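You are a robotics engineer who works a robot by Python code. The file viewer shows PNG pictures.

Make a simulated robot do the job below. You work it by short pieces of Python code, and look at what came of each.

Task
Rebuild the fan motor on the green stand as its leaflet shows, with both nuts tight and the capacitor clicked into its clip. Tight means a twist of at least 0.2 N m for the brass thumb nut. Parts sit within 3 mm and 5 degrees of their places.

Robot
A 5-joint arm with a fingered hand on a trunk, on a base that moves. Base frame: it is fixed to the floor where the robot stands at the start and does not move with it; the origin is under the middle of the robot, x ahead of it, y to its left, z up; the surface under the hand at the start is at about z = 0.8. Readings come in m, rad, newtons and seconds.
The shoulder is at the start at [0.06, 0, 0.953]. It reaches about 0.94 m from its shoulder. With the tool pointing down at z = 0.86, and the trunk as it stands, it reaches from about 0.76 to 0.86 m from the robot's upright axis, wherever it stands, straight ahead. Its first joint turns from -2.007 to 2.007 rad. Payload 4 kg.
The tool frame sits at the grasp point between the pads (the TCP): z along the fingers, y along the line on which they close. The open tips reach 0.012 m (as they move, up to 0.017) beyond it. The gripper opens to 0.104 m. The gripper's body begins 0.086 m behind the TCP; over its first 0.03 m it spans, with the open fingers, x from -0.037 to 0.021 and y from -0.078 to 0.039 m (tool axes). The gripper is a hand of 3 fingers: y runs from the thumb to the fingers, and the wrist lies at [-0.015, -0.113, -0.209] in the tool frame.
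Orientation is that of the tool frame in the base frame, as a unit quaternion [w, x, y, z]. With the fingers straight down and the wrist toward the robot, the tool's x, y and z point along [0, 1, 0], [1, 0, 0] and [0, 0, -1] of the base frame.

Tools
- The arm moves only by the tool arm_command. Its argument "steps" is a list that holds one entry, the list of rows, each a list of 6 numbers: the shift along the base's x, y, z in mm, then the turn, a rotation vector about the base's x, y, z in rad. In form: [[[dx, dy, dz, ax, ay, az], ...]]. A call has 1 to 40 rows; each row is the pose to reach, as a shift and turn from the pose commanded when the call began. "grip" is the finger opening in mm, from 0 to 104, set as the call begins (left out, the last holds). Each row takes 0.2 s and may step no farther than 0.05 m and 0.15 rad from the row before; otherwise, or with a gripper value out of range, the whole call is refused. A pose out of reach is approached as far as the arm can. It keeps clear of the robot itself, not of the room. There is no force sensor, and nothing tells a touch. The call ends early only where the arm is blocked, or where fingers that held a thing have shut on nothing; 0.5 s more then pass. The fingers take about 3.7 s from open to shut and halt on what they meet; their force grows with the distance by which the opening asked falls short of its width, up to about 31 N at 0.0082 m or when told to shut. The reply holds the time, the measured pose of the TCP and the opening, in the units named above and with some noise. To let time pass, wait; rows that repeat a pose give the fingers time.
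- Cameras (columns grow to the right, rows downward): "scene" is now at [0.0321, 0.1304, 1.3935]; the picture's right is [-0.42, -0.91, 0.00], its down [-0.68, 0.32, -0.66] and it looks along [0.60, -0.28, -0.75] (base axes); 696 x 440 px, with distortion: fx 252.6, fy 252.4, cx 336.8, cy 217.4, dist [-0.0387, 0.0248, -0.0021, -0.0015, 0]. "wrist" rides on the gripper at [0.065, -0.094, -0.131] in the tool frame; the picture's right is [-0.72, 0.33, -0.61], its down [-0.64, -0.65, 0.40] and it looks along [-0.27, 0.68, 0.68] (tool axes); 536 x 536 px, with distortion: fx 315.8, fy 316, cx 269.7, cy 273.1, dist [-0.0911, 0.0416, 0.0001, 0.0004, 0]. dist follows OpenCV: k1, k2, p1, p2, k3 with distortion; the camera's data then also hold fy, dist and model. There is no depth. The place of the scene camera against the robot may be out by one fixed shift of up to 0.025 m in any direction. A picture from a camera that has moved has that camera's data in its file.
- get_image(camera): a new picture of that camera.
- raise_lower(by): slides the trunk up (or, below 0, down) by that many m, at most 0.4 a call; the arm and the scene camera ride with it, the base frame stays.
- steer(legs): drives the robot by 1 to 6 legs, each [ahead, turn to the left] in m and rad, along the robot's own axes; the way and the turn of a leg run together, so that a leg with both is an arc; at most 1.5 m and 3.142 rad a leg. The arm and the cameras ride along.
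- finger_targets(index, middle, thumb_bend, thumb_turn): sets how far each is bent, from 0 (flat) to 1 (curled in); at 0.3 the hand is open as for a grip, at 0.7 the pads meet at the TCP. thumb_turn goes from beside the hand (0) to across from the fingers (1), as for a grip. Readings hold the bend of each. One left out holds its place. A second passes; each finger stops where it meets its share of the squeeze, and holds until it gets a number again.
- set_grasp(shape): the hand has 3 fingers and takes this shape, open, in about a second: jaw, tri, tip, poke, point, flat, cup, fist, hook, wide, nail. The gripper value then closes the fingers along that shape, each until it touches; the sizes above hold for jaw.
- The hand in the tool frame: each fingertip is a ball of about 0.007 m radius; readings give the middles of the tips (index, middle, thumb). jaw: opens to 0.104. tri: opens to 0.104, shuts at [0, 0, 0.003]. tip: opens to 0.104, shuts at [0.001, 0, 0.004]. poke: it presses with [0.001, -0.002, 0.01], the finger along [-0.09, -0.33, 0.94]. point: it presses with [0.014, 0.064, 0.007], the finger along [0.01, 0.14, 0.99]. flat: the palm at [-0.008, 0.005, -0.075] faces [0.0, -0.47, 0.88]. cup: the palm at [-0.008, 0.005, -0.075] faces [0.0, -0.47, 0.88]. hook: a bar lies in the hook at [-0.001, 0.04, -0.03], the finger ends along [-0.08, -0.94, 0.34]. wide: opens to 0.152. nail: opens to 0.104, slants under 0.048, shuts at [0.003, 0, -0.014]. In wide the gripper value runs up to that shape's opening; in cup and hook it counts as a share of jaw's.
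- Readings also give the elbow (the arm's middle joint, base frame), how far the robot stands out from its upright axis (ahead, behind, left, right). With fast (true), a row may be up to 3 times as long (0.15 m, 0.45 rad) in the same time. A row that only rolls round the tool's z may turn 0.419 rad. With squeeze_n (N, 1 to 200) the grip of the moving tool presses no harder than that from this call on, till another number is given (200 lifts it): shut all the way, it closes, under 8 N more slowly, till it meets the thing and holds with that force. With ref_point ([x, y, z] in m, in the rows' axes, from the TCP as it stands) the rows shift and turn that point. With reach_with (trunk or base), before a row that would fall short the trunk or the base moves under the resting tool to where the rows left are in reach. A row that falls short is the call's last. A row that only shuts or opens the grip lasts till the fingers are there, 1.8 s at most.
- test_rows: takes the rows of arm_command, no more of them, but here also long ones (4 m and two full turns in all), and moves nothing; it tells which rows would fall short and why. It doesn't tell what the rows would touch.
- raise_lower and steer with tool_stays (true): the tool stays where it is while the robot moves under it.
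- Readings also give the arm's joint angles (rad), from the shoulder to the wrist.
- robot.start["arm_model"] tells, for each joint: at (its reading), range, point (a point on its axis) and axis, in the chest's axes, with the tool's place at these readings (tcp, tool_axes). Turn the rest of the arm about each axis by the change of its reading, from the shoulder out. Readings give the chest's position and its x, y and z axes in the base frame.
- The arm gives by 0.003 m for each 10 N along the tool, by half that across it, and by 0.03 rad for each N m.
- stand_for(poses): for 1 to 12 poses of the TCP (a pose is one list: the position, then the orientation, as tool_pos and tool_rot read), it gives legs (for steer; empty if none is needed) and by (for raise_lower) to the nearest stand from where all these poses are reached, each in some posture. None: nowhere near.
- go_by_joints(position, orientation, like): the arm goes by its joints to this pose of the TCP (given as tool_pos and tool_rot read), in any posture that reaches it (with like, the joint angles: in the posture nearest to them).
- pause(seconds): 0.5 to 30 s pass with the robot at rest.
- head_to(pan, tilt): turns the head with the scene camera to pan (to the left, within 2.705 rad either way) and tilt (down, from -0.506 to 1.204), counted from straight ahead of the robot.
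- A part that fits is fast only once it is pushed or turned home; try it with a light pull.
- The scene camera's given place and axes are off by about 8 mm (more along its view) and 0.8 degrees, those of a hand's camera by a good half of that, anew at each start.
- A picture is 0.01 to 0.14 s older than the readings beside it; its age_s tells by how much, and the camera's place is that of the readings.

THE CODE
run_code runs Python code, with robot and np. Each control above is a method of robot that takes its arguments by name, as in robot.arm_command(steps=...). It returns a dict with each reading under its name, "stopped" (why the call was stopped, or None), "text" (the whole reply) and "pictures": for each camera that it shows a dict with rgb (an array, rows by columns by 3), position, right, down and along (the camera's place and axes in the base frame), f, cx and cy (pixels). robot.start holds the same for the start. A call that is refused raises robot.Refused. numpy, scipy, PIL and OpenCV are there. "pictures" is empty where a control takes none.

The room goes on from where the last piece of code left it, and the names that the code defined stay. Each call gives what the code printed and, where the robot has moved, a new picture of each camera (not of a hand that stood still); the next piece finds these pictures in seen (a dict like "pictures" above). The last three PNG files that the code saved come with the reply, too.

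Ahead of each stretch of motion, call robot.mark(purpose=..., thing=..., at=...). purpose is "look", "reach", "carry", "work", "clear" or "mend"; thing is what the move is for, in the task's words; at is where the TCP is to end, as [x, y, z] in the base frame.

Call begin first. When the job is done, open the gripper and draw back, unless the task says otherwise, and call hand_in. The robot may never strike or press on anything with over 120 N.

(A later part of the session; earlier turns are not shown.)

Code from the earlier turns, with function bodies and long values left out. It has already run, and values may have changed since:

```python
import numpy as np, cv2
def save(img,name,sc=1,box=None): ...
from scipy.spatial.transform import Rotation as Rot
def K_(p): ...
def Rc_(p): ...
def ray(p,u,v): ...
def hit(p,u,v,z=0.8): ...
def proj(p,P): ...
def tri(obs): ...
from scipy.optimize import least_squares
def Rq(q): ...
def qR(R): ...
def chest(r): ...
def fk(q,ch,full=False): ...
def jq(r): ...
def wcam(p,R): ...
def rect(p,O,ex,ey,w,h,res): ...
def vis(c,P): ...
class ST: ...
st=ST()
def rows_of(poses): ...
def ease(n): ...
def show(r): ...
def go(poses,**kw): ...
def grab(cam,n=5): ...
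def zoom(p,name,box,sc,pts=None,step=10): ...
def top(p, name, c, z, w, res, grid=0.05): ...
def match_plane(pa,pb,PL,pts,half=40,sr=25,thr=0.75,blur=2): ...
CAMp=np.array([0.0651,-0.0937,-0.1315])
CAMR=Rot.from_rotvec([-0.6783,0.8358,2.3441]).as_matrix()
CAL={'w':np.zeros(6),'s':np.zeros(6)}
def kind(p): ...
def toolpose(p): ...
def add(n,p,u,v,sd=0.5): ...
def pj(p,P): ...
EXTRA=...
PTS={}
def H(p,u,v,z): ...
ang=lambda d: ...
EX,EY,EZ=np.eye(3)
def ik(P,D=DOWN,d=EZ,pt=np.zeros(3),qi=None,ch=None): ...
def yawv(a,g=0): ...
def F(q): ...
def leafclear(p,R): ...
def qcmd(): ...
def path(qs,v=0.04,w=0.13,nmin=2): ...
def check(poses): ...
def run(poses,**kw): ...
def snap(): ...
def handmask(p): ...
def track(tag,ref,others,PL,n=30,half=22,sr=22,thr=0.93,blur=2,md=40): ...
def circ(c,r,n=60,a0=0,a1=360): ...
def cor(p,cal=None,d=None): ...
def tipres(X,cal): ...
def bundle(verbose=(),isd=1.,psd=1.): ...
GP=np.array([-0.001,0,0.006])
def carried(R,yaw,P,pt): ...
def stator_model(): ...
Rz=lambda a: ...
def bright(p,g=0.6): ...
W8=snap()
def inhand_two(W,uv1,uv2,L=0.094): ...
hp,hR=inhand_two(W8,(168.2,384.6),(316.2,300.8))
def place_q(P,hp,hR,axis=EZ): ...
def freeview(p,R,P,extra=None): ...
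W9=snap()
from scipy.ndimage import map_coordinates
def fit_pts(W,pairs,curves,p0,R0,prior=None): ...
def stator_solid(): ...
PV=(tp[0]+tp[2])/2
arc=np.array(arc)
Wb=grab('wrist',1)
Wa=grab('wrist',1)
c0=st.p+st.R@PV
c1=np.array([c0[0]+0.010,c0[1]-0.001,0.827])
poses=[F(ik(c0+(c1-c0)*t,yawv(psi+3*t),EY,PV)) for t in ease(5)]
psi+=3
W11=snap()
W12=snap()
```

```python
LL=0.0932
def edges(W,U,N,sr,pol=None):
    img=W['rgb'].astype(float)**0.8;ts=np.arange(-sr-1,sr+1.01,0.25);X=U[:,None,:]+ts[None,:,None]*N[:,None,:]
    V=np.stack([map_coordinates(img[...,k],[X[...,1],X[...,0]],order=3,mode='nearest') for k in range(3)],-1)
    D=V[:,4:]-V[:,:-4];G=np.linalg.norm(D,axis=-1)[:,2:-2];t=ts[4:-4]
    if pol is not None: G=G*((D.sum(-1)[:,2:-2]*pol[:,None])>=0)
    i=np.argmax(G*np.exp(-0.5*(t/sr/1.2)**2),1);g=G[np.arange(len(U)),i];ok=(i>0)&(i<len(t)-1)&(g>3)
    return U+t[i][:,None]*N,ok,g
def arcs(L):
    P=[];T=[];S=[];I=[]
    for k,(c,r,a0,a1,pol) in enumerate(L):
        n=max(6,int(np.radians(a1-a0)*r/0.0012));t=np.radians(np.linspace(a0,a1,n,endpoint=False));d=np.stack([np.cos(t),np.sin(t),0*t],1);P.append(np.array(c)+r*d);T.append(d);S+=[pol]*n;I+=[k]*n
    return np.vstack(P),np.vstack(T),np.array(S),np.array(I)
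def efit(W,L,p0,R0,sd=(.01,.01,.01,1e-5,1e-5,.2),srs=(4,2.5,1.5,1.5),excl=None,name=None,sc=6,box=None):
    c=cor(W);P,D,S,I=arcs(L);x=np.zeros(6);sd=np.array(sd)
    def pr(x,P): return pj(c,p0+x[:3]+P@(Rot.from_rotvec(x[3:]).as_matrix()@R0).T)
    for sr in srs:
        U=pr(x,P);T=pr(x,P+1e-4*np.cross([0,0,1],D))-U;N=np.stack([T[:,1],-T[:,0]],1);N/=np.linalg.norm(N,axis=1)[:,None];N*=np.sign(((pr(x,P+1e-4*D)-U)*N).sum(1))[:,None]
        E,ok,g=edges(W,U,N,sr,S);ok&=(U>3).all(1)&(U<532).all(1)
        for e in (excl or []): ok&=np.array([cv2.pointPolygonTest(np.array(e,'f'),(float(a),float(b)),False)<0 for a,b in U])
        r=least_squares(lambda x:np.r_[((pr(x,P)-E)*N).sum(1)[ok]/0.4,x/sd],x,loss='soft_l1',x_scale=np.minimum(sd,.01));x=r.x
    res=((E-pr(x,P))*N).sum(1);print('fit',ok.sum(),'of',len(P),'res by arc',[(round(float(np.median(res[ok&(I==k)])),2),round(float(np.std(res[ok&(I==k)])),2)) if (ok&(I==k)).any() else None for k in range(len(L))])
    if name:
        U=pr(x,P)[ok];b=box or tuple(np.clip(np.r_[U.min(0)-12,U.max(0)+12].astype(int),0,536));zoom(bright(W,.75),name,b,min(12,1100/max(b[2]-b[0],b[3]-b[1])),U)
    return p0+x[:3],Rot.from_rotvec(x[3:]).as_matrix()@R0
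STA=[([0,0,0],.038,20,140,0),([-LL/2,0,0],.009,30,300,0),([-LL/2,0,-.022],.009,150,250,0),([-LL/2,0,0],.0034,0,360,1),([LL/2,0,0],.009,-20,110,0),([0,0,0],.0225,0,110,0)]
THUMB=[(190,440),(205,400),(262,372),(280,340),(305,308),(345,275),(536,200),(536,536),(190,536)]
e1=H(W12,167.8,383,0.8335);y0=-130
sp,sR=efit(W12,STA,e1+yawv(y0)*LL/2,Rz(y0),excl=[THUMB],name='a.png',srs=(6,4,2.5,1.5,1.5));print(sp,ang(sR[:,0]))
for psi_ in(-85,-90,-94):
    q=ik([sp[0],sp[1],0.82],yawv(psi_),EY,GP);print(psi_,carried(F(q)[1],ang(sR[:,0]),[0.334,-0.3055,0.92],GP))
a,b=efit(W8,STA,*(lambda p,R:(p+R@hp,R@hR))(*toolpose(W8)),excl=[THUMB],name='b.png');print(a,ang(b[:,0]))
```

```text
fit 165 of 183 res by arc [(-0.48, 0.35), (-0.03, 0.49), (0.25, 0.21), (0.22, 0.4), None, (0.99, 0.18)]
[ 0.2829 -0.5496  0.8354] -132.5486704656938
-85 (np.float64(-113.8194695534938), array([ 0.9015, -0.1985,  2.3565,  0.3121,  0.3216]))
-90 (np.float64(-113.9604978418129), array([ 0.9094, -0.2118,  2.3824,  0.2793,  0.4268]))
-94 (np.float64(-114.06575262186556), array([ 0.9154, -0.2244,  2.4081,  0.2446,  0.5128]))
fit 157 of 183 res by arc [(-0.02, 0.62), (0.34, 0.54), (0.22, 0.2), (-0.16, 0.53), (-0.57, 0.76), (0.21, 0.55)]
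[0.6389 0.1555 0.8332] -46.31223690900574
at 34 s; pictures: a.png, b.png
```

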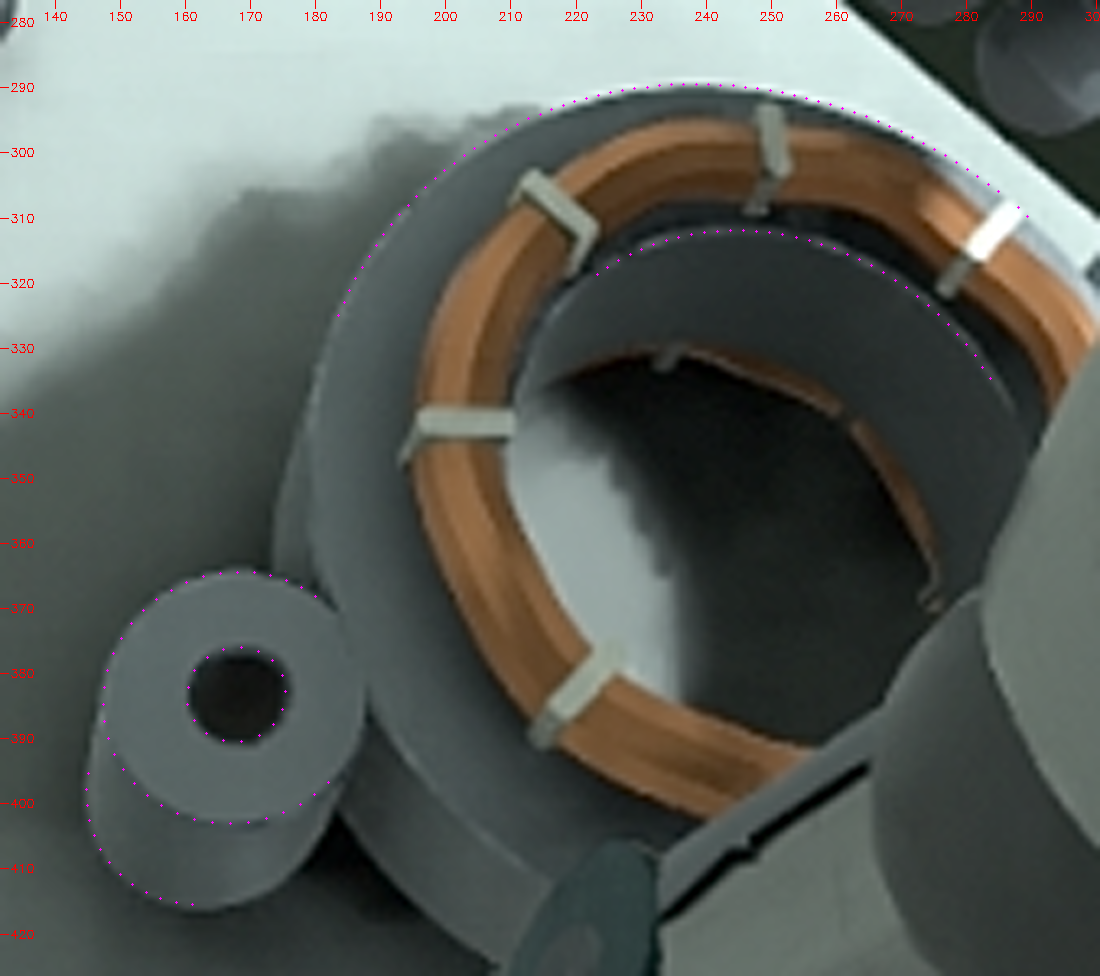

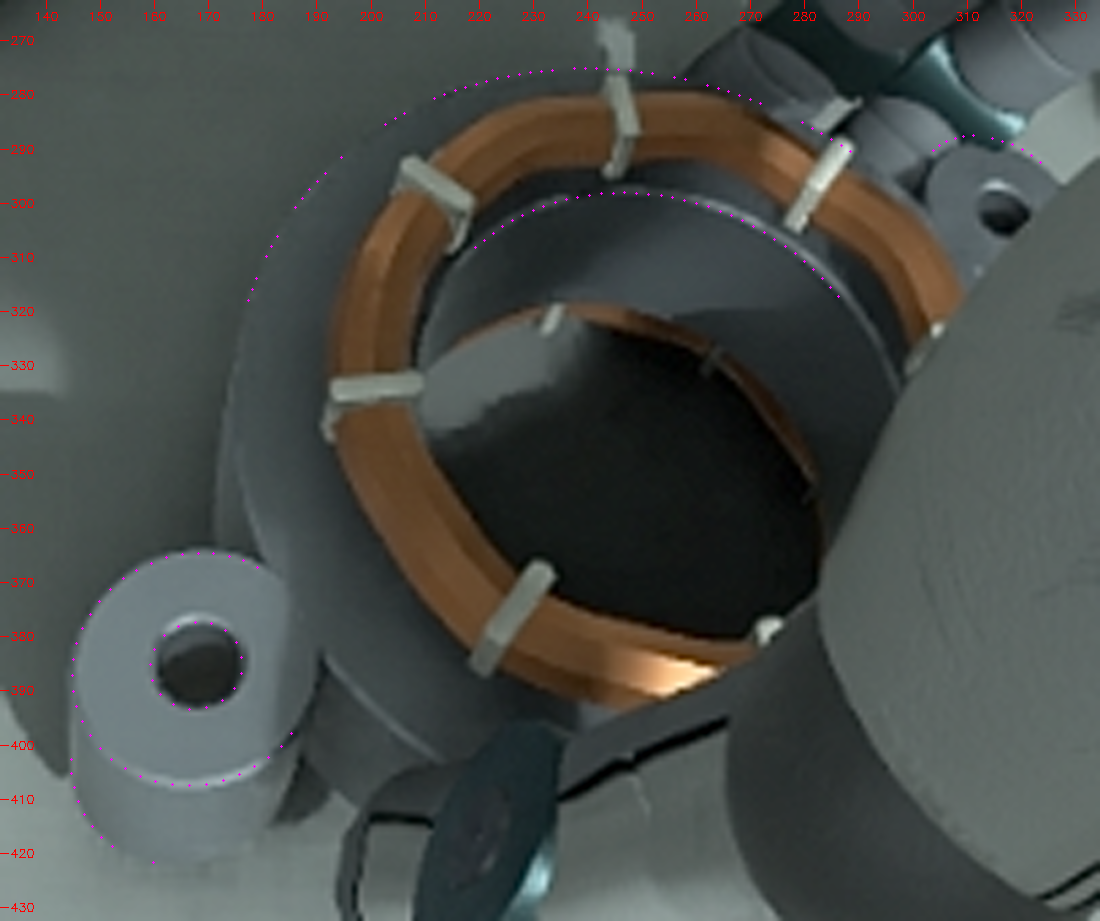

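```python
EXTRA.append(lambda X,cal:[(X['earN'][2]-0.831)/0.001])
bundle(['earN','earF','bush','sRb','sRt','sLt','bN','nut2','rtop'],0.5,3);LL=np.linalg.norm(PTS['earN']-PTS['earF']);print(LL)
STA=[([0,0,0],.038,20,140,0),([-LL/2,0,0],.009,30,300,0),([-LL/2,0,-.022],.009,150,250,0),([-LL/2,0,0],.0034,0,360,1),([LL/2,0,0],.009,-20,110,0),([0,0,0],.023,0,110,0)]
sp,sR=efit(W12,STA,sp,sR,excl=[THUMB]);print(sp,ang(sR[:,0]))
GP=np.array([-0.001,-0.001,0.005]);G0=np.array([sp[0],sp[1],0.8185])
robot.mark(purpose='mend',thing='stator',at=F(ik(G0,yawv(-93.3),EY,GP))[0].tolist())
run(path([ik(G0+[0,0,0.018],yawv(-97),EY,GP),ik(G0,yawv(-97),EY,GP)],v=0.012),grip=86)
go([(st.p,st.R)],grip=55,squeeze_n=5)
go([F(ik(G0,yawv(-97+3.7*t),EY,GP)) for t in ease(2)])
go([(st.p,st.R)]*2,grip=50,squeeze_n=25);W13=snap()
sp,sR=efit(W13,STA,sp,Rz(ang(sR[:,0])+3.7),excl=[THUMB],name='a.png',srs=(6,4,2.5,1.5,1.5),box=(130,260,340,440));print(sp,ang(sR[:,0]),carried(toolpose(W13)[1],ang(sR[:,0]),[0.335,-0.3055,0.92],GP))
```

```text
w [ 0.0016 -0.0006  0.0104 -0.0012  0.0112  0.0013] sd [0.0007 0.0007 0.0012 0.0021 0.0022 0.0018] 
 i [-0.0004 -0.0015 -0.0008  0.0002  0.0003] [0.0017 0.0018 0.0017 0.002  0.0015] cost 43.1 rms [0.39, 0.4, 0.19, 0.39, 0.18, 0.13, 0.13, 0.35, 0.04, 0.04]
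  earN [0.5921 0.1487 0.8316] [0.001  0.0005 0.0009] [[-0.0, -0.1], [-0.1, 0.0], [0.2, 0.2], [0.1, 0.2], [-0.1, -0.3]]
  earF [0.685  0.1577 0.8317] [0.0012 0.0006 0.0009] [[-0.3, -0.1], [-0.0, 0.3], [-0.0, 0.0]]
  bush [ 0.3336 -0.3051  0.8465] [0.0012 0.0023 0.0051] [[-0.0, 0.1], [-0.2, -0.0]]
  nut2 [ 0.4625 -0.5573  0.8127] [0.0027 0.0063 0.006 ] [[0.1, -0.0], [0.0, -0.2], [0.0, 0.0]]
  sRb [ 0.3181 -0.3501  0.8513] [0.001  0.0013 0.0031] [[0.2, 0.2], [-0.0, 0.3]]
  sRt [ 0.3181 -0.3502  0.9084] [0.001  0.0012 0.0026] [[-0.1, 0.2], [0.0, -0.1]]
  sLt [ 0.3506 -0.2626  0.9084] [0.0008 0.0009 0.0026] [[-0.5, 0.5], [0.0, 0.4], [-0.1, -0.0]]
  rtop [ 0.4443 -0.208   0.9315] [0.0019 0.0013 0.0049] [[-0.1, -0.1], [0.4, -0.4]]
  bN [ 0.4531 -0.4282  0.8254] [0.0015 0.0023 0.003 ] [[-0.0, 0.2], [0.0, 0.1]]
0.09342180622538412
fit 166 of 184 res by arc [(-0.23, 0.37), (0.01, 0.47), (0.25, 0.2), (0.24, 0.44), None, (0.27, 0.18)]
[ 0.283  -0.5506  0.8338] -132.6620936462247
6 rows; every row is in reach ; leaflet clearance 0.208 minz 0.8235
t 35.8 stopped None pos [0.2803, -0.5516, 0.8236] cmd [ 0.282  -0.5515  0.8235] roterr [-0.0052 -0.0001 -0.001 ] w 0.088 
 q [1.243, 0.443, 0.0, 1.939, 0.0, 0.023, 0.576] base [0.0007, 0.0033, 0.004] chest [-0.0003, -0.0, 0.9535] 
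 tips [[0.0067, 0.0494, 0.0045], [-0.011, 0.05, 0.0043], [0.0, -0.0525, 0.003]] bend [0.37, 0.37, 0.36, 0.98]
t 36.9 stopped None pos [0.2801, -0.5519, 0.8232] cmd [ 0.282  -0.5515  0.8235] roterr [-0.0068 -0.     -0.0033] w 0.0717 
 q [1.244, 0.443, 0.0, 1.939, 0.0, 0.021, 0.576] base [0.0007, 0.0033, 0.004] chest [-0.0002, -0.0002, 0.9535] 
 tips [[0.0063, 0.0413, 0.0043], [-0.0112, 0.042, 0.0043], [-0.0001, -0.046, 0.0028]] bend [0.43, 0.44, 0.42, 0.99]
t 37.7 stopped None pos [0.2805, -0.552, 0.8233] cmd [ 0.2824 -0.5516  0.8236] roterr [-0.0008 -0.0019 -0.0013] w 0.0735 
 q [1.241, 0.452, 0.0, 1.904, 0.0, 0.079, 0.497] base [0.0007, 0.0033, 0.004] chest [-0.0003, -0.0, 0.9536] 
 tips [[0.0063, 0.0413, 0.0043], [-0.0108, 0.0419, 0.0045], [-0.0001, -0.046, 0.0028]] bend [0.43, 0.44, 0.4, 0.99]
t 38.5 stopped None pos [0.2805, -0.5519, 0.8234] cmd [ 0.2824 -0.5516  0.8236] roterr [-0.0025 -0.0019 -0.0036] w 0.0709 
 q [1.241, 0.45, 0.0, 1.906, 0.0, 0.077, 0.497] base [0.0007, 0.0033, 0.004] chest [-0.0003, -0.0, 0.9535] 
 tips [[0.007, 0.041, 0.0043], [-0.0108, 0.0419, 0.0045], [0.0005, -0.0437, 0.0025]] bend [0.44, 0.44, 0.42, 0.99]
pic 13 true-cmd mm [ 0.0938 -0.882  -0.4278] rot [ 0.0011 -0.002  -0.0051]
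fit 173 of 184 res by arc [(-0.24, 0.51), (0.01, 0.37), (-0.02, 0.3), (-0.22, 0.35), (-0.5, 0.18), (0.49, 0.16)]
[ 0.2853 -0.5505  0.8322] -128.71206734022726 (np.float64(-109.95076407199524), array([ 0.9131, -0.2146,  2.3997,  0.2481,  0.5002]))
at 39 s; pictures: scene, wrist, a.png
```

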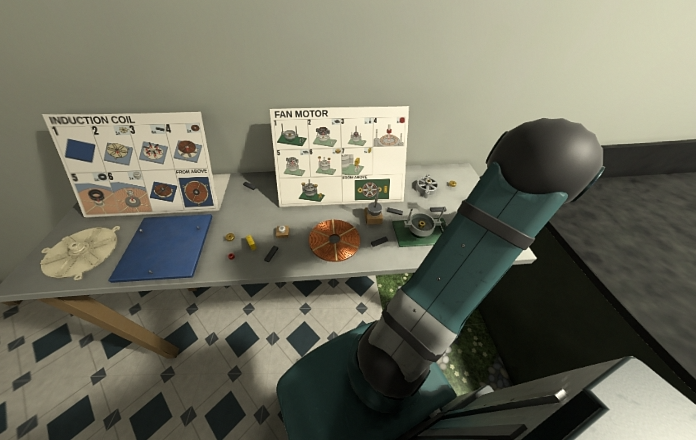

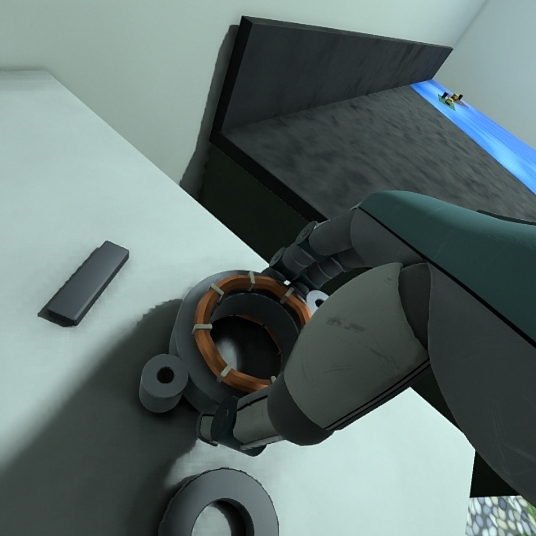

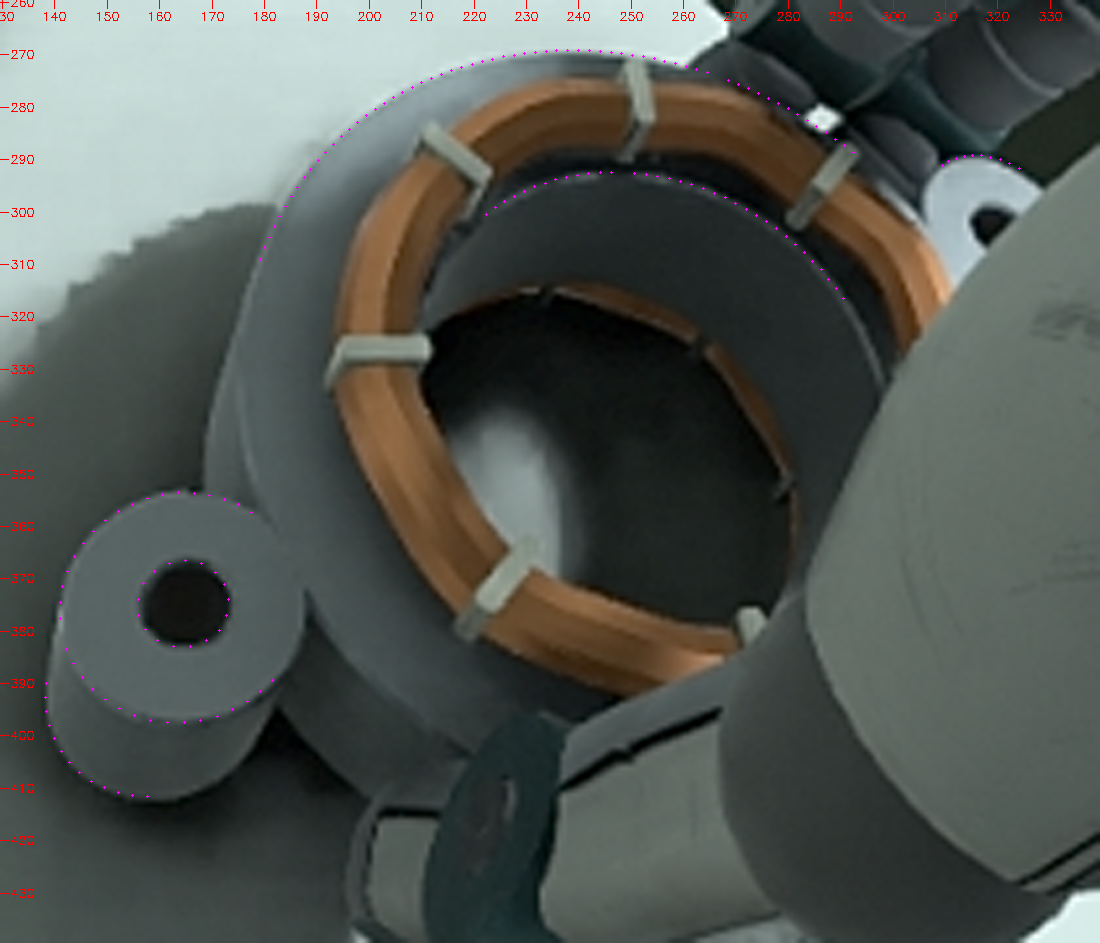

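```python
p,R=toolpose(W13);hp,hR=R.T@(sp-p),R.T@sR;SM=hp+stator_model()@hR.T
TG=[PTS['sLt'],PTS['sRt'],PTS['bush']];MC=(PTS['sLt']+PTS['sRt'])/2
for P in([0.29,-0.42,0.96],[0.28,-0.41,0.96],[0.27,-0.40,0.955],[0.28,-0.43,0.95]):
    q=place_q(P,hp,hR);v,uv=freeview(*F(q),TG,SM);print(P,q,v,uv.round().tolist())
c0=st.p+st.R@hp
robot.mark(purpose='carry',thing='stator',at=F(place_q([MC[0],MC[1],0.874],hp,hR))[0].tolist())
run(path([place_q(P,hp,hR) for P in(c0+[0,0,0.025],[0.28,-0.50,0.925],[0.28,-0.415,0.955])],v=0.022));W14=snap()
p,R=toolpose(W14);a,b=efit(W14,STA,p+R@hp,R@hR,sd=[.002]*3+[.03]*3,excl=[THUMB],name='b.png');print(R.T@(a-p)-hp,Rot.from_matrix(R.T@b@hR.T).as_rotvec())
zoom(W14,'a.png',(0,380,200,536),6,pj(cor(W14),TG))
```

```text
[0.29, -0.42, 0.96] [ 1.1392 -0.052   2.1599  0.3253  0.5002] [False  True False] [[-631.0, 1141.0], [110.0, 464.0], [22.0, 559.0]]
[0.28, -0.41, 0.96] [ 1.1498 -0.0912  2.2006  0.3237  0.5002] [False  True  True] [[-443.0, 887.0], [107.0, 434.0], [25.0, 527.0]]
[0.27, -0.4, 0.955] [ 1.1609 -0.1239  2.249   0.3081  0.5002] [False  True  True] [[-369.0, 755.0], [103.0, 404.0], [25.0, 498.0]]
[0.28, -0.43, 0.95] [ 1.1667 -0.0266  2.1637  0.2961  0.5002] [False  True False] [[-1953.0, 2321.0], [76.0, 479.0], [-25.0, 594.0]]
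13 rows; every row is in reach ; leaflet clearance 0.206 minz 0.8269
t 41.5 stopped None pos [0.2774, -0.4161, 0.9471] cmd [ 0.2773 -0.4171  0.9459] roterr [-0.0007 -0.0021 -0.0013] w 0.0693 
 q [1.155, -0.077, 0.0, 2.197, 0.0, 0.311, 0.499] base [0.0007, 0.0033, 0.004] chest [-0.0002, -0.0002, 0.9535] 
 tips [[0.0062, 0.0406, 0.0037], [-0.0108, 0.0399, 0.005], [0.0008, -0.0439, 0.0031]] bend [0.44, 0.44, 0.44, 0.99]
pic 14 true-cmd mm [0.2537 0.5859 1.0551] rot [-0.0013 -0.0008 -0.0015]
fit 166 of 184 res by arc [(0.01, 0.38), (0.25, 0.26), (-0.99, 0.84), (-0.23, 0.4), (-0.25, 0.15), (0.28, 0.36)]
[ 0.0007 -0.0008 -0.0019] [ 0.0423 -0.0166  0.0195]
at 42 s; pictures: scene, wrist, b.png, a.png
```

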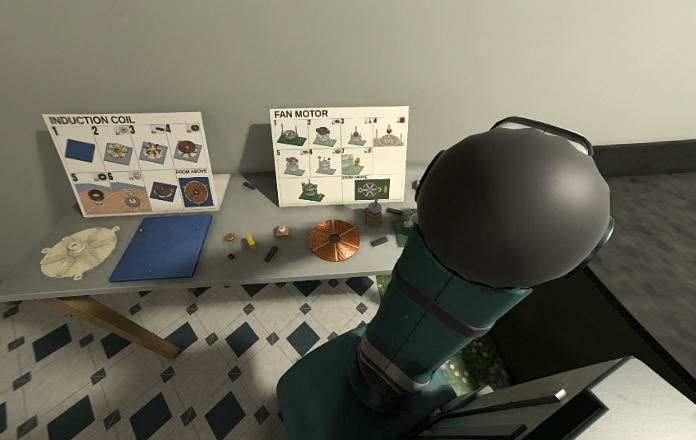

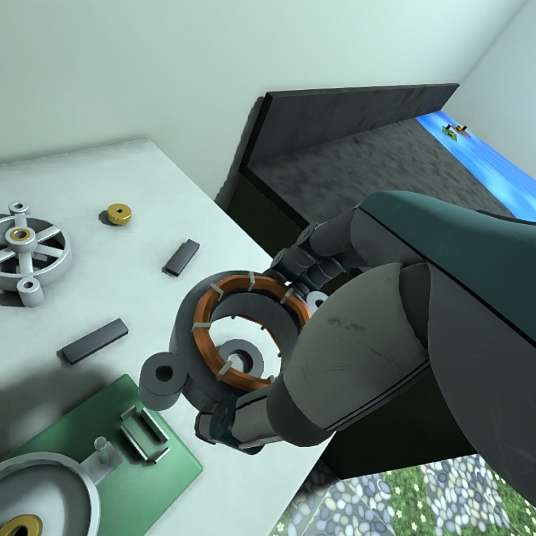

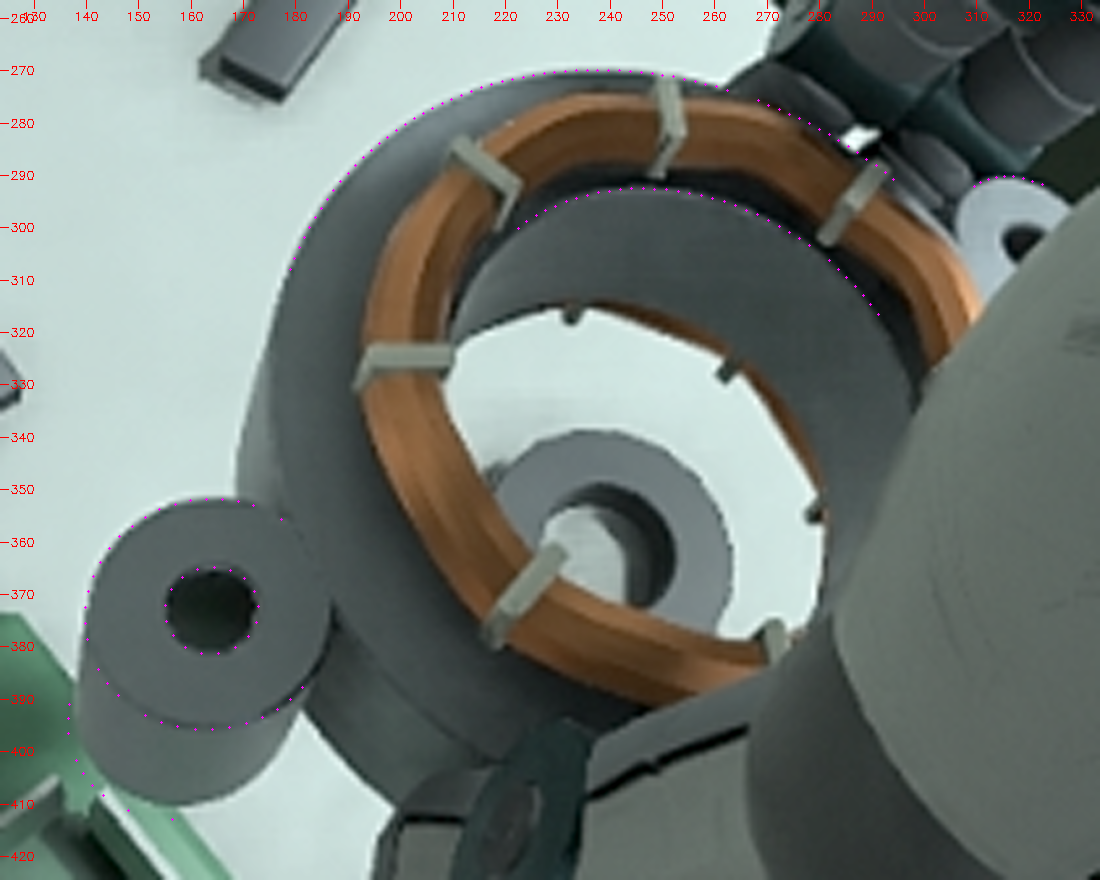

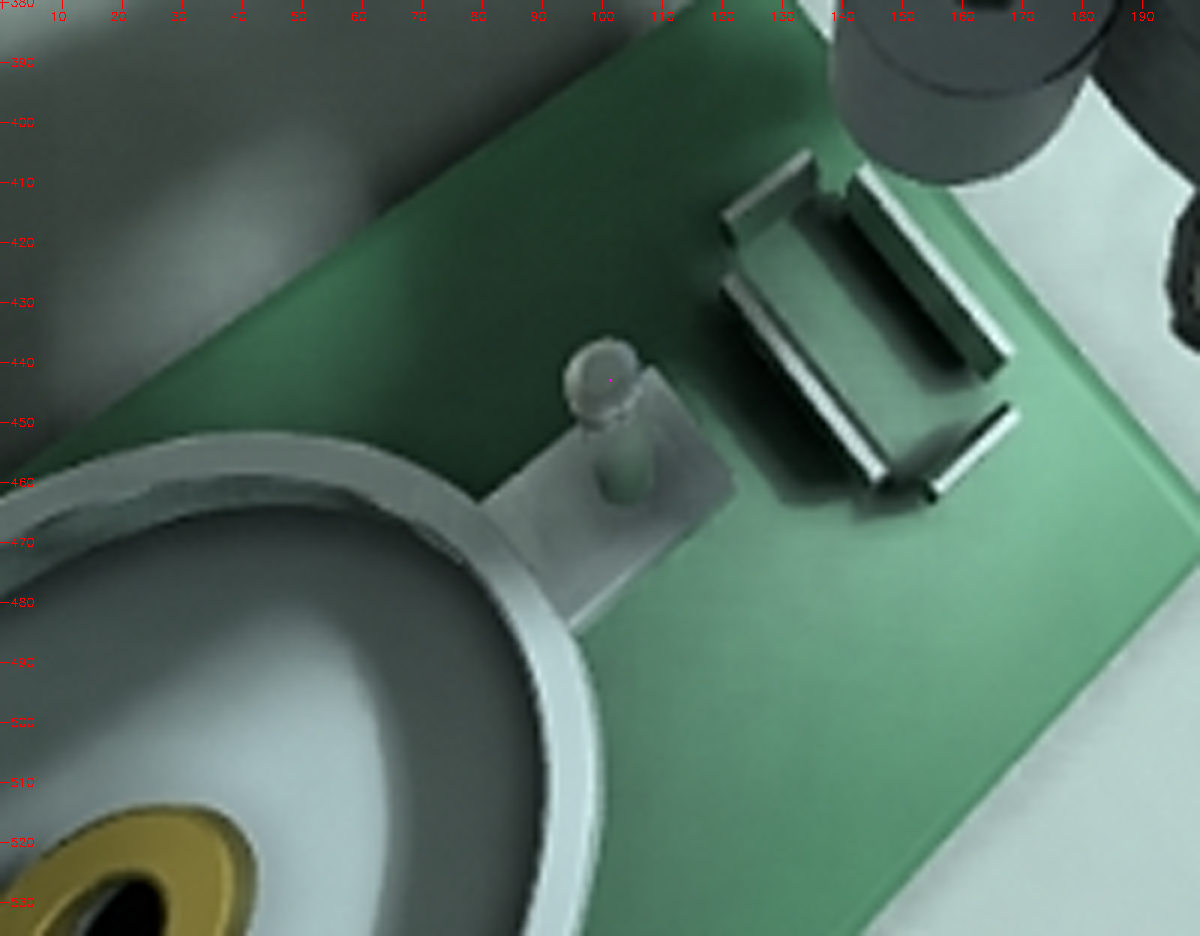

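```python
for n,o in dict(sRt=[(W14,99.8,442.2)],sRb=[(W14,103.5,458.5)],gBR=[(W14,126,373.5)],gFR=[(W14,202.5,467)],gBL=[(W9,89,441.5)]).items():
    for p,u,v in o: add(n,p,u,v,0.4 if n[0]=='s' else 1.5)
def hole(W,u,v,r):
    g=W['rgb'].astype(float).sum(2);Y,X=np.mgrid[:536,:536];m=(X-u)**2+(Y-v)**2<r*r;w=np.clip(np.median(g[m])*0.8-g,0,None)*m;return (X*w).sum()/w.sum(),(Y*w).sum()/w.sum()
Ph=np.array([MC[0]-0.012,MC[1]-0.016,0.948]);q=place_q(Ph,hp,hR);print(q,freeview(*F(q),TG,SM))
run(path([place_q([0.30,-0.37,0.955],hp,hR),q],v=0.02));W15=snap()
STA=[([0,0,0],.038,20,140,0),([-LL/2,0,0],.009,30,300,0),([-LL/2,0,-.022],.009,190,290,0),([-LL/2,0,0],.0033,0,360,1),([LL/2,0,0],.009,-20,130,0),([0,0,0],.023,20,110,0)]
p,R=toolpose(W15);a,b=efit(W15,STA,p+R@hp,R@hR,sd=[.001]*3+[.01]*3,excl=[THUMB],name='b.png');print(R.T@(a-p)-hp,Rot.from_matrix(R.T@b@hR.T).as_rotvec())
zoom(W15,'a.png',(80,300,300,490),5.5,pj(cor(W15),TG));zoom(W14,'c.png',(0,190,140,320),8)
```

```text
[ 0.9677 -0.2242  2.3639  0.2931  0.5004] (array([ True, False, False]), array([[113.9607, 416.0319],
       [263.2708, 335.2905],
       [181.6224, 402.9538]]))
9 rows; every row is in reach ; leaflet clearance 0.166 minz 0.9389
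t 43.6 stopped None pos [0.3198, -0.3241, 0.9386] cmd [ 0.3201 -0.325   0.9389] roterr [-0.0029  0.0039  0.001 ] w 0.0678 
 q [0.97, -0.227, 0.0, 2.365, 0.0, 0.295, 0.494] base [0.0007, 0.0033, 0.004] chest [-0.0001, -0.0001, 0.9535] 
 tips [[0.0062, 0.0406, 0.0037], [-0.0109, 0.0404, 0.004], [0.0, -0.0435, 0.0033]] bend [0.44, 0.44, 0.45, 0.99]
pic 15 true-cmd mm [-1.7621  0.3611 -0.2661] rot [-0.0009  0.002  -0.0021]
fit 167 of 180 res by arc [(0.02, 0.47), (-0.2, 0.54), (-0.18, 0.52), (0.45, 0.45), (-0.55, 0.28), (0.25, 0.16)]
[-0.0003  0.0001 -0.0002] [ 0.0225 -0.018   0.0021]
at 44 s; pictures: scene, wrist, b.png, a.png, c.png
```

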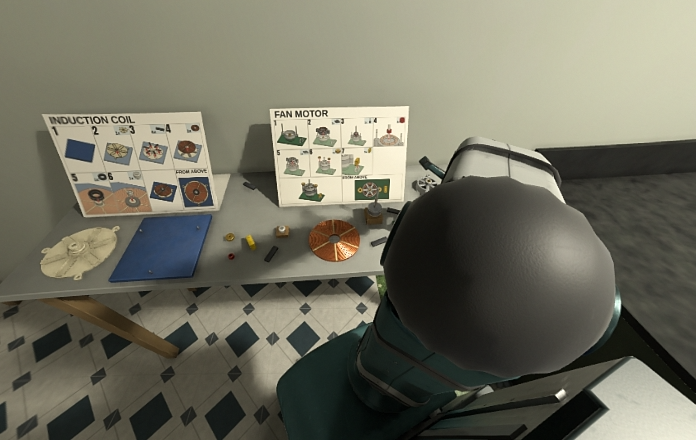

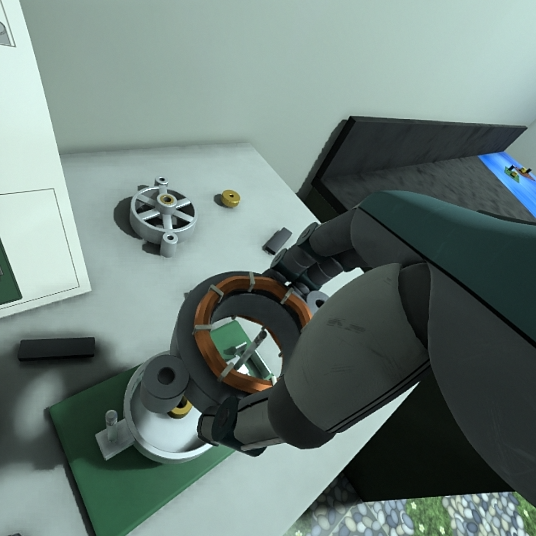

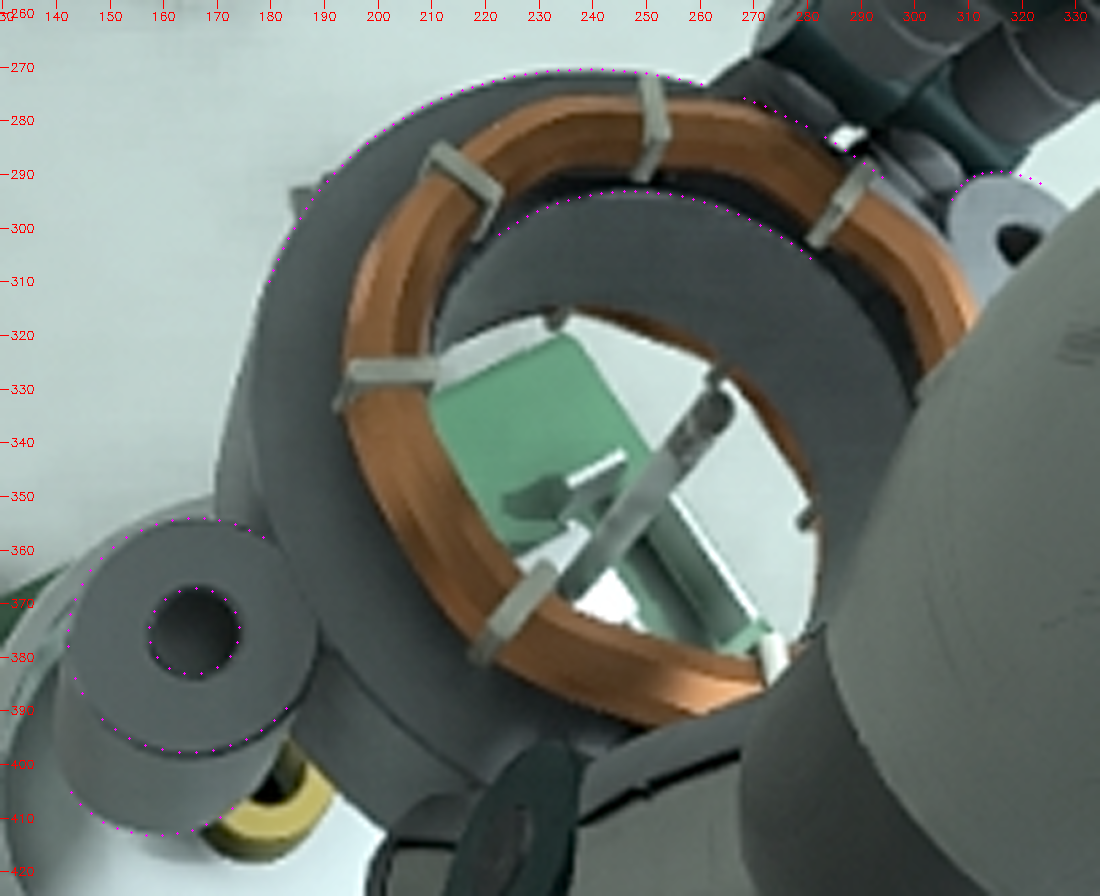

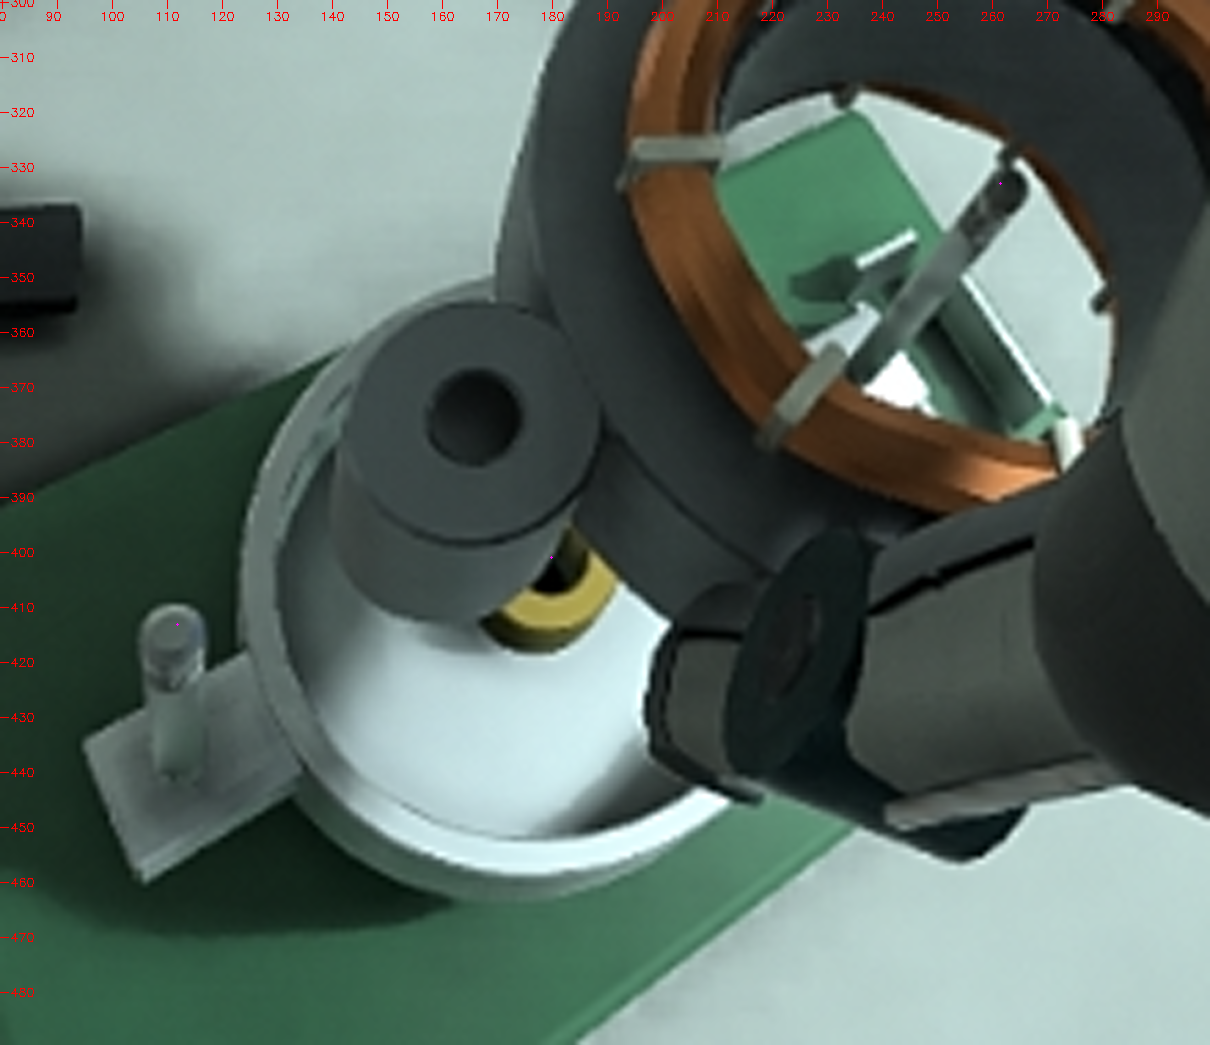

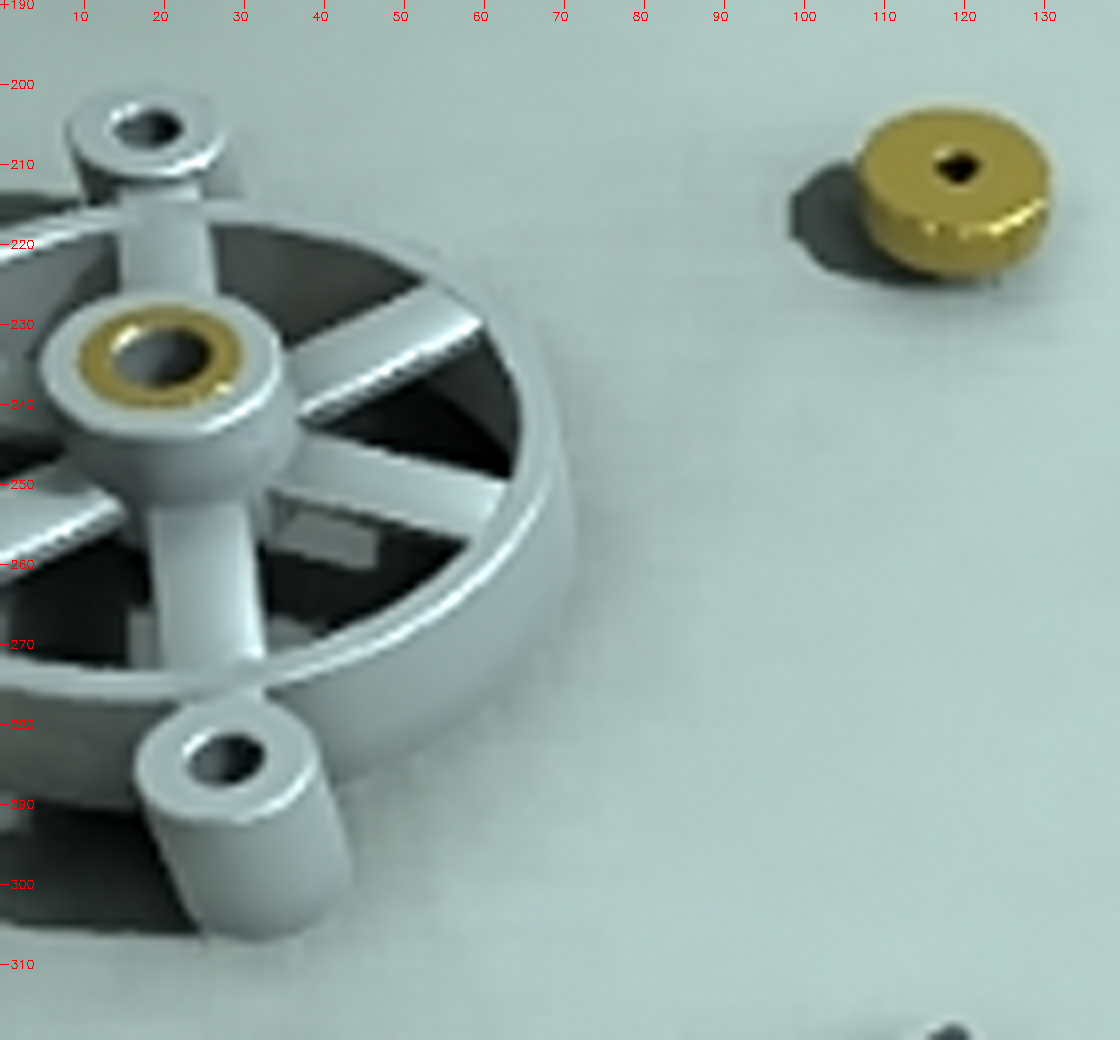

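```python
for n,o in dict(sRt=[(W15,262.3,333.2)],sLt=[(W15,111,414.3)],bush=[(W15,179.3,401.8)],bN=[(W14,27.3,284)],bF=[(W14,17.8,205)],bellhub=[(W14,19.6,233.7)],nut2=[(W14,118.2,209.9)],C=[(W15,90.5,290.5)]).items():
    for p,u,v in o: add(n,p,u,v,0.4 if n not in('C','bush') else 1)
bundle(['bush','sRb','sRt','sLt','bN','bF','bellhub','nut2','C','gBR','gFR','gBL'],0.5,3)
def tp_(W):
    c=cor(W);Rc=Rc_(c)@Rot.from_rotvec(CAL['w'][3:]).as_matrix().T;pc=c['position']-Rc@CAL['w'][:3];R=Rc@CAMR.T;return pc-R@CAMp,R
LL=np.linalg.norm(PTS['sLt']-PTS['sRt']);print('LL',LL,ang(PTS['sRt']-PTS['sLt']))
STA=[([0,0,0],.038,20,140,0),([-LL/2,0,0],.009,30,300,0),([-LL/2,0,-.022],.009,190,290,0),([-LL/2,0,0],.0034,0,360,1),([LL/2,0,0],.009,-20,130,0),([LL/2,0,0],.0034,20,200,1),([0,0,0],.0232,20,110,0)]
sp,sR=efit(W13,STA,sp,sR,excl=[THUMB]);p,R=tp_(W13);hp,hR=R.T@(sp-p),R.T@sR;print(sp)
def stator_now(W):
    p,R=tp_(W);a,b=efit(W,STA,p+R@hp,R@hR,sd=[.0005,.0005,.0002,.002,.002,.005],excl=[THUMB]);l=a+b@[-LL/2,0,-.022];r=a+b@[LL/2,0,-.022]
    print('yaw',ang(b[:,0]),'axis',b[:,2],'L-stud',(l-PTS['sLt'])*1e3,'R-stud',(r-PTS['sRt'])*1e3);return a,b
a,b=stator_now(W15)
def rel(P_now,P_to,rot=None,axis_now=EZ):
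    # commanded pose that shifts the carried point by P_to-P_now and brings axis_now upright
    pt=st.R.T@(np.array(P_now)-st.p);return ik(P_to,EZ if rot is None else rot,st.R.T@axis_now,pt,qi=qcmd())
MC=(PTS['sLt']+PTS['sRt'])/2;cb=a+b@[0,0,-.022];q=rel(cb,MC+[0,0,0.003],axis_now=b[:,2]);print('yaw there',ang(F(q)[1]@st.R.T@b[:,0]))
```

```text
w [ 0.0015 -0.0006  0.0104 -0.0009  0.0115  0.0007] sd [0.0006 0.0006 0.0011 0.002  0.0021 0.0016] 
 i [-0.0005 -0.0017 -0.0006  0.0001  0.0003] [0.0017 0.0017 0.0017 0.002  0.0015] cost 50.3 rms [0.42, 0.38, 0.19, 0.39, 0.29, 0.26, 0.25, 0.13, 0.13, 0.34, 0.04, 0.04]
  C [ 0.4644 -0.3405  0.8041] [0.0011 0.0011 0.002 ] [[-0.2, 0.0], [-0.0, -0.3], [0.1, 0.0], [0.2, -0.6]]
  bellhub [ 0.4894 -0.459   0.8355] [0.0015 0.0016 0.0022] [[-0.2, 0.1], [0.3, 0.0], [0.1, 0.1], [-0.1, -0.1]]
  gBL [ 0.4061 -0.2553  0.806 ] [0.0012 0.0011 0.0033] [[-0.6, 0.3], [-0.4, -0.5], [-1.0, -0.7]]
  bush [ 0.3338 -0.3046  0.8477] [0.0008 0.0017 0.0045] [[0.0, -0.1], [-0.3, -0.0], [0.2, -0.0]]
  nut2 [ 0.4617 -0.5544  0.8156] [0.0017 0.0029 0.003 ] [[-0.1, -0.2], [-0.0, -0.4], [-0.0, -0.1], [0.1, 0.1]]
  sRb [ 0.3183 -0.3497  0.853 ] [0.0006 0.0008 0.0025] [[0.4, 0.3], [0.0, 0.2], [0.1, 0.1]]
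  sRt [ 0.318  -0.3497  0.9101] [0.0006 0.0008 0.0014] [[-0.0, 0.4], [0.1, -0.2], [0.0, -0.1], [-0.1, 0.0]]
  sLt [ 0.3506 -0.2622  0.9101] [0.0006 0.0007 0.0014] [[-0.4, 0.5], [0.0, 0.2], [-0.2, 0.1], [0.0, -0.1]]
  gFR [ 0.2551 -0.3792  0.8063] [0.0009 0.0016 0.0036] [[-0.0, -0.3], [0.2, -0.2], [0.3, -0.1]]
  gBR [ 0.3474 -0.4129  0.8059] [0.0012 0.0023 0.0045] [[-0.4, 0.2], [-0.4, 0.1], [-0.6, -0.9]]
  bN [ 0.4536 -0.4286  0.8251] [0.0011 0.0013 0.0019] [[-0.0, 0.0], [0.2, 0.1], [0.1, 0.1]]
  bF [ 0.5248 -0.4891  0.8251] [0.0013 0.0015 0.0019] [[0.1, -0.0], [0.2, 0.2], [-0.1, 0.1]]
LL 0.09338161407781934 -110.4089283103437
fit 171 of 188 res by arc [(0.0, 0.48), (0.03, 0.41), (0.28, 0.48), (-0.02, 0.42), (-0.25, 0.25), (-0.89, 0.12), (0.25, 0.14)]
[ 0.2854 -0.5505  0.8322]
fit 167 of 188 res by arc [(-0.01, 0.51), (0.32, 0.6), (-0.29, 0.52), (0.19, 0.44), (-0.21, 0.25), None, (0.25, 0.18)]
yaw -112.90878993740093 axis [ 0.0079 -0.011   0.9999] L-stud [-11.9827 -17.0026  15.8181] R-stud [-15.7681 -15.4968  15.1623]
yaw there -110.04604554849465
at 44 s; pictures: none, as the robot has not moved
```

```python
run(path([rel(cb,MC+[-0.002,-0.003,0.010],axis_now=b[:,2]),q],v=0.012));W16=snap()
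RIM=[([0,0,0],.0378,150,300,-1),([0,0,0],.0345,150,300,1)]
zr=0.853
for W in(W9,W15,W16):
    c,_=efit(W,RIM,np.array([MC[0],MC[1],zr]),Rz(-110.4),sd=(.005,.005,.003 if W is not W16 else 1e-5,1e-5,1e-5,1e-5),excl=[THUMB,cv2.convexHull(pj(cor(W),(lambda p,R:p+SM@R.T)(*tp_(W))).astype('f'))[:,0]]);print(c)
a,b=stator_now(W16)
zoom(bright(W16,.75),'a.png',(110,330,270,490),7,pj(cor(W16),np.r_[[PTS['sLt']],circ([MC[0],MC[1],zr],.0378)]))
```

```text
6 rows; every row is in reach ; leaflet clearance 0.144 minz 0.9264
t 45.1 stopped None pos [0.334, -0.3091, 0.9257] cmd [ 0.334  -0.3086  0.9264] roterr [ 0.0018  0.0005 -0.0033] w 0.0678 
 q [0.92, -0.222, 0.0, 2.405, 0.0, 0.237, 0.501] base [0.0007, 0.0033, 0.004] chest [-0.0002, -0.0001, 0.9535] 
 tips [[0.0062, 0.0406, 0.0037], [-0.0111, 0.0397, 0.0041], [-0.0013, -0.0437, 0.0031]] bend [0.44, 0.44, 0.45, 0.99]
pic 16 true-cmd mm [-1.1646  0.4431  0.5699] rot [ 0.0001 -0.0004 -0.0025]
fit 60 of 157 res by arc [(-0.01, 0.48), (0.21, 0.29)]
[ 0.3333 -0.308   0.8447]
fit 99 of 157 res by arc [(0.01, 0.39), (-0.02, 0.42)]
[ 0.3342 -0.3081  0.844 ]
fit 27 of 157 res by arc [(-0.22, 0.27), (0.25, 0.32)]
[ 0.3326 -0.3067  0.853 ]
fit 168 of 188 res by arc [(0.0, 0.38), (0.06, 0.47), (-0.02, 0.39), (0.3, 0.34), (-0.12, 0.25), None, (0.24, 0.24)]
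yaw -110.0862039634682 axis [-0.0023 -0.0038  1.    ] L-stud [-0.1655  0.7102  4.0523] R-stud [0.3283 0.529  3.6486]
at 45 s; pictures: scene, wrist, a.png
```

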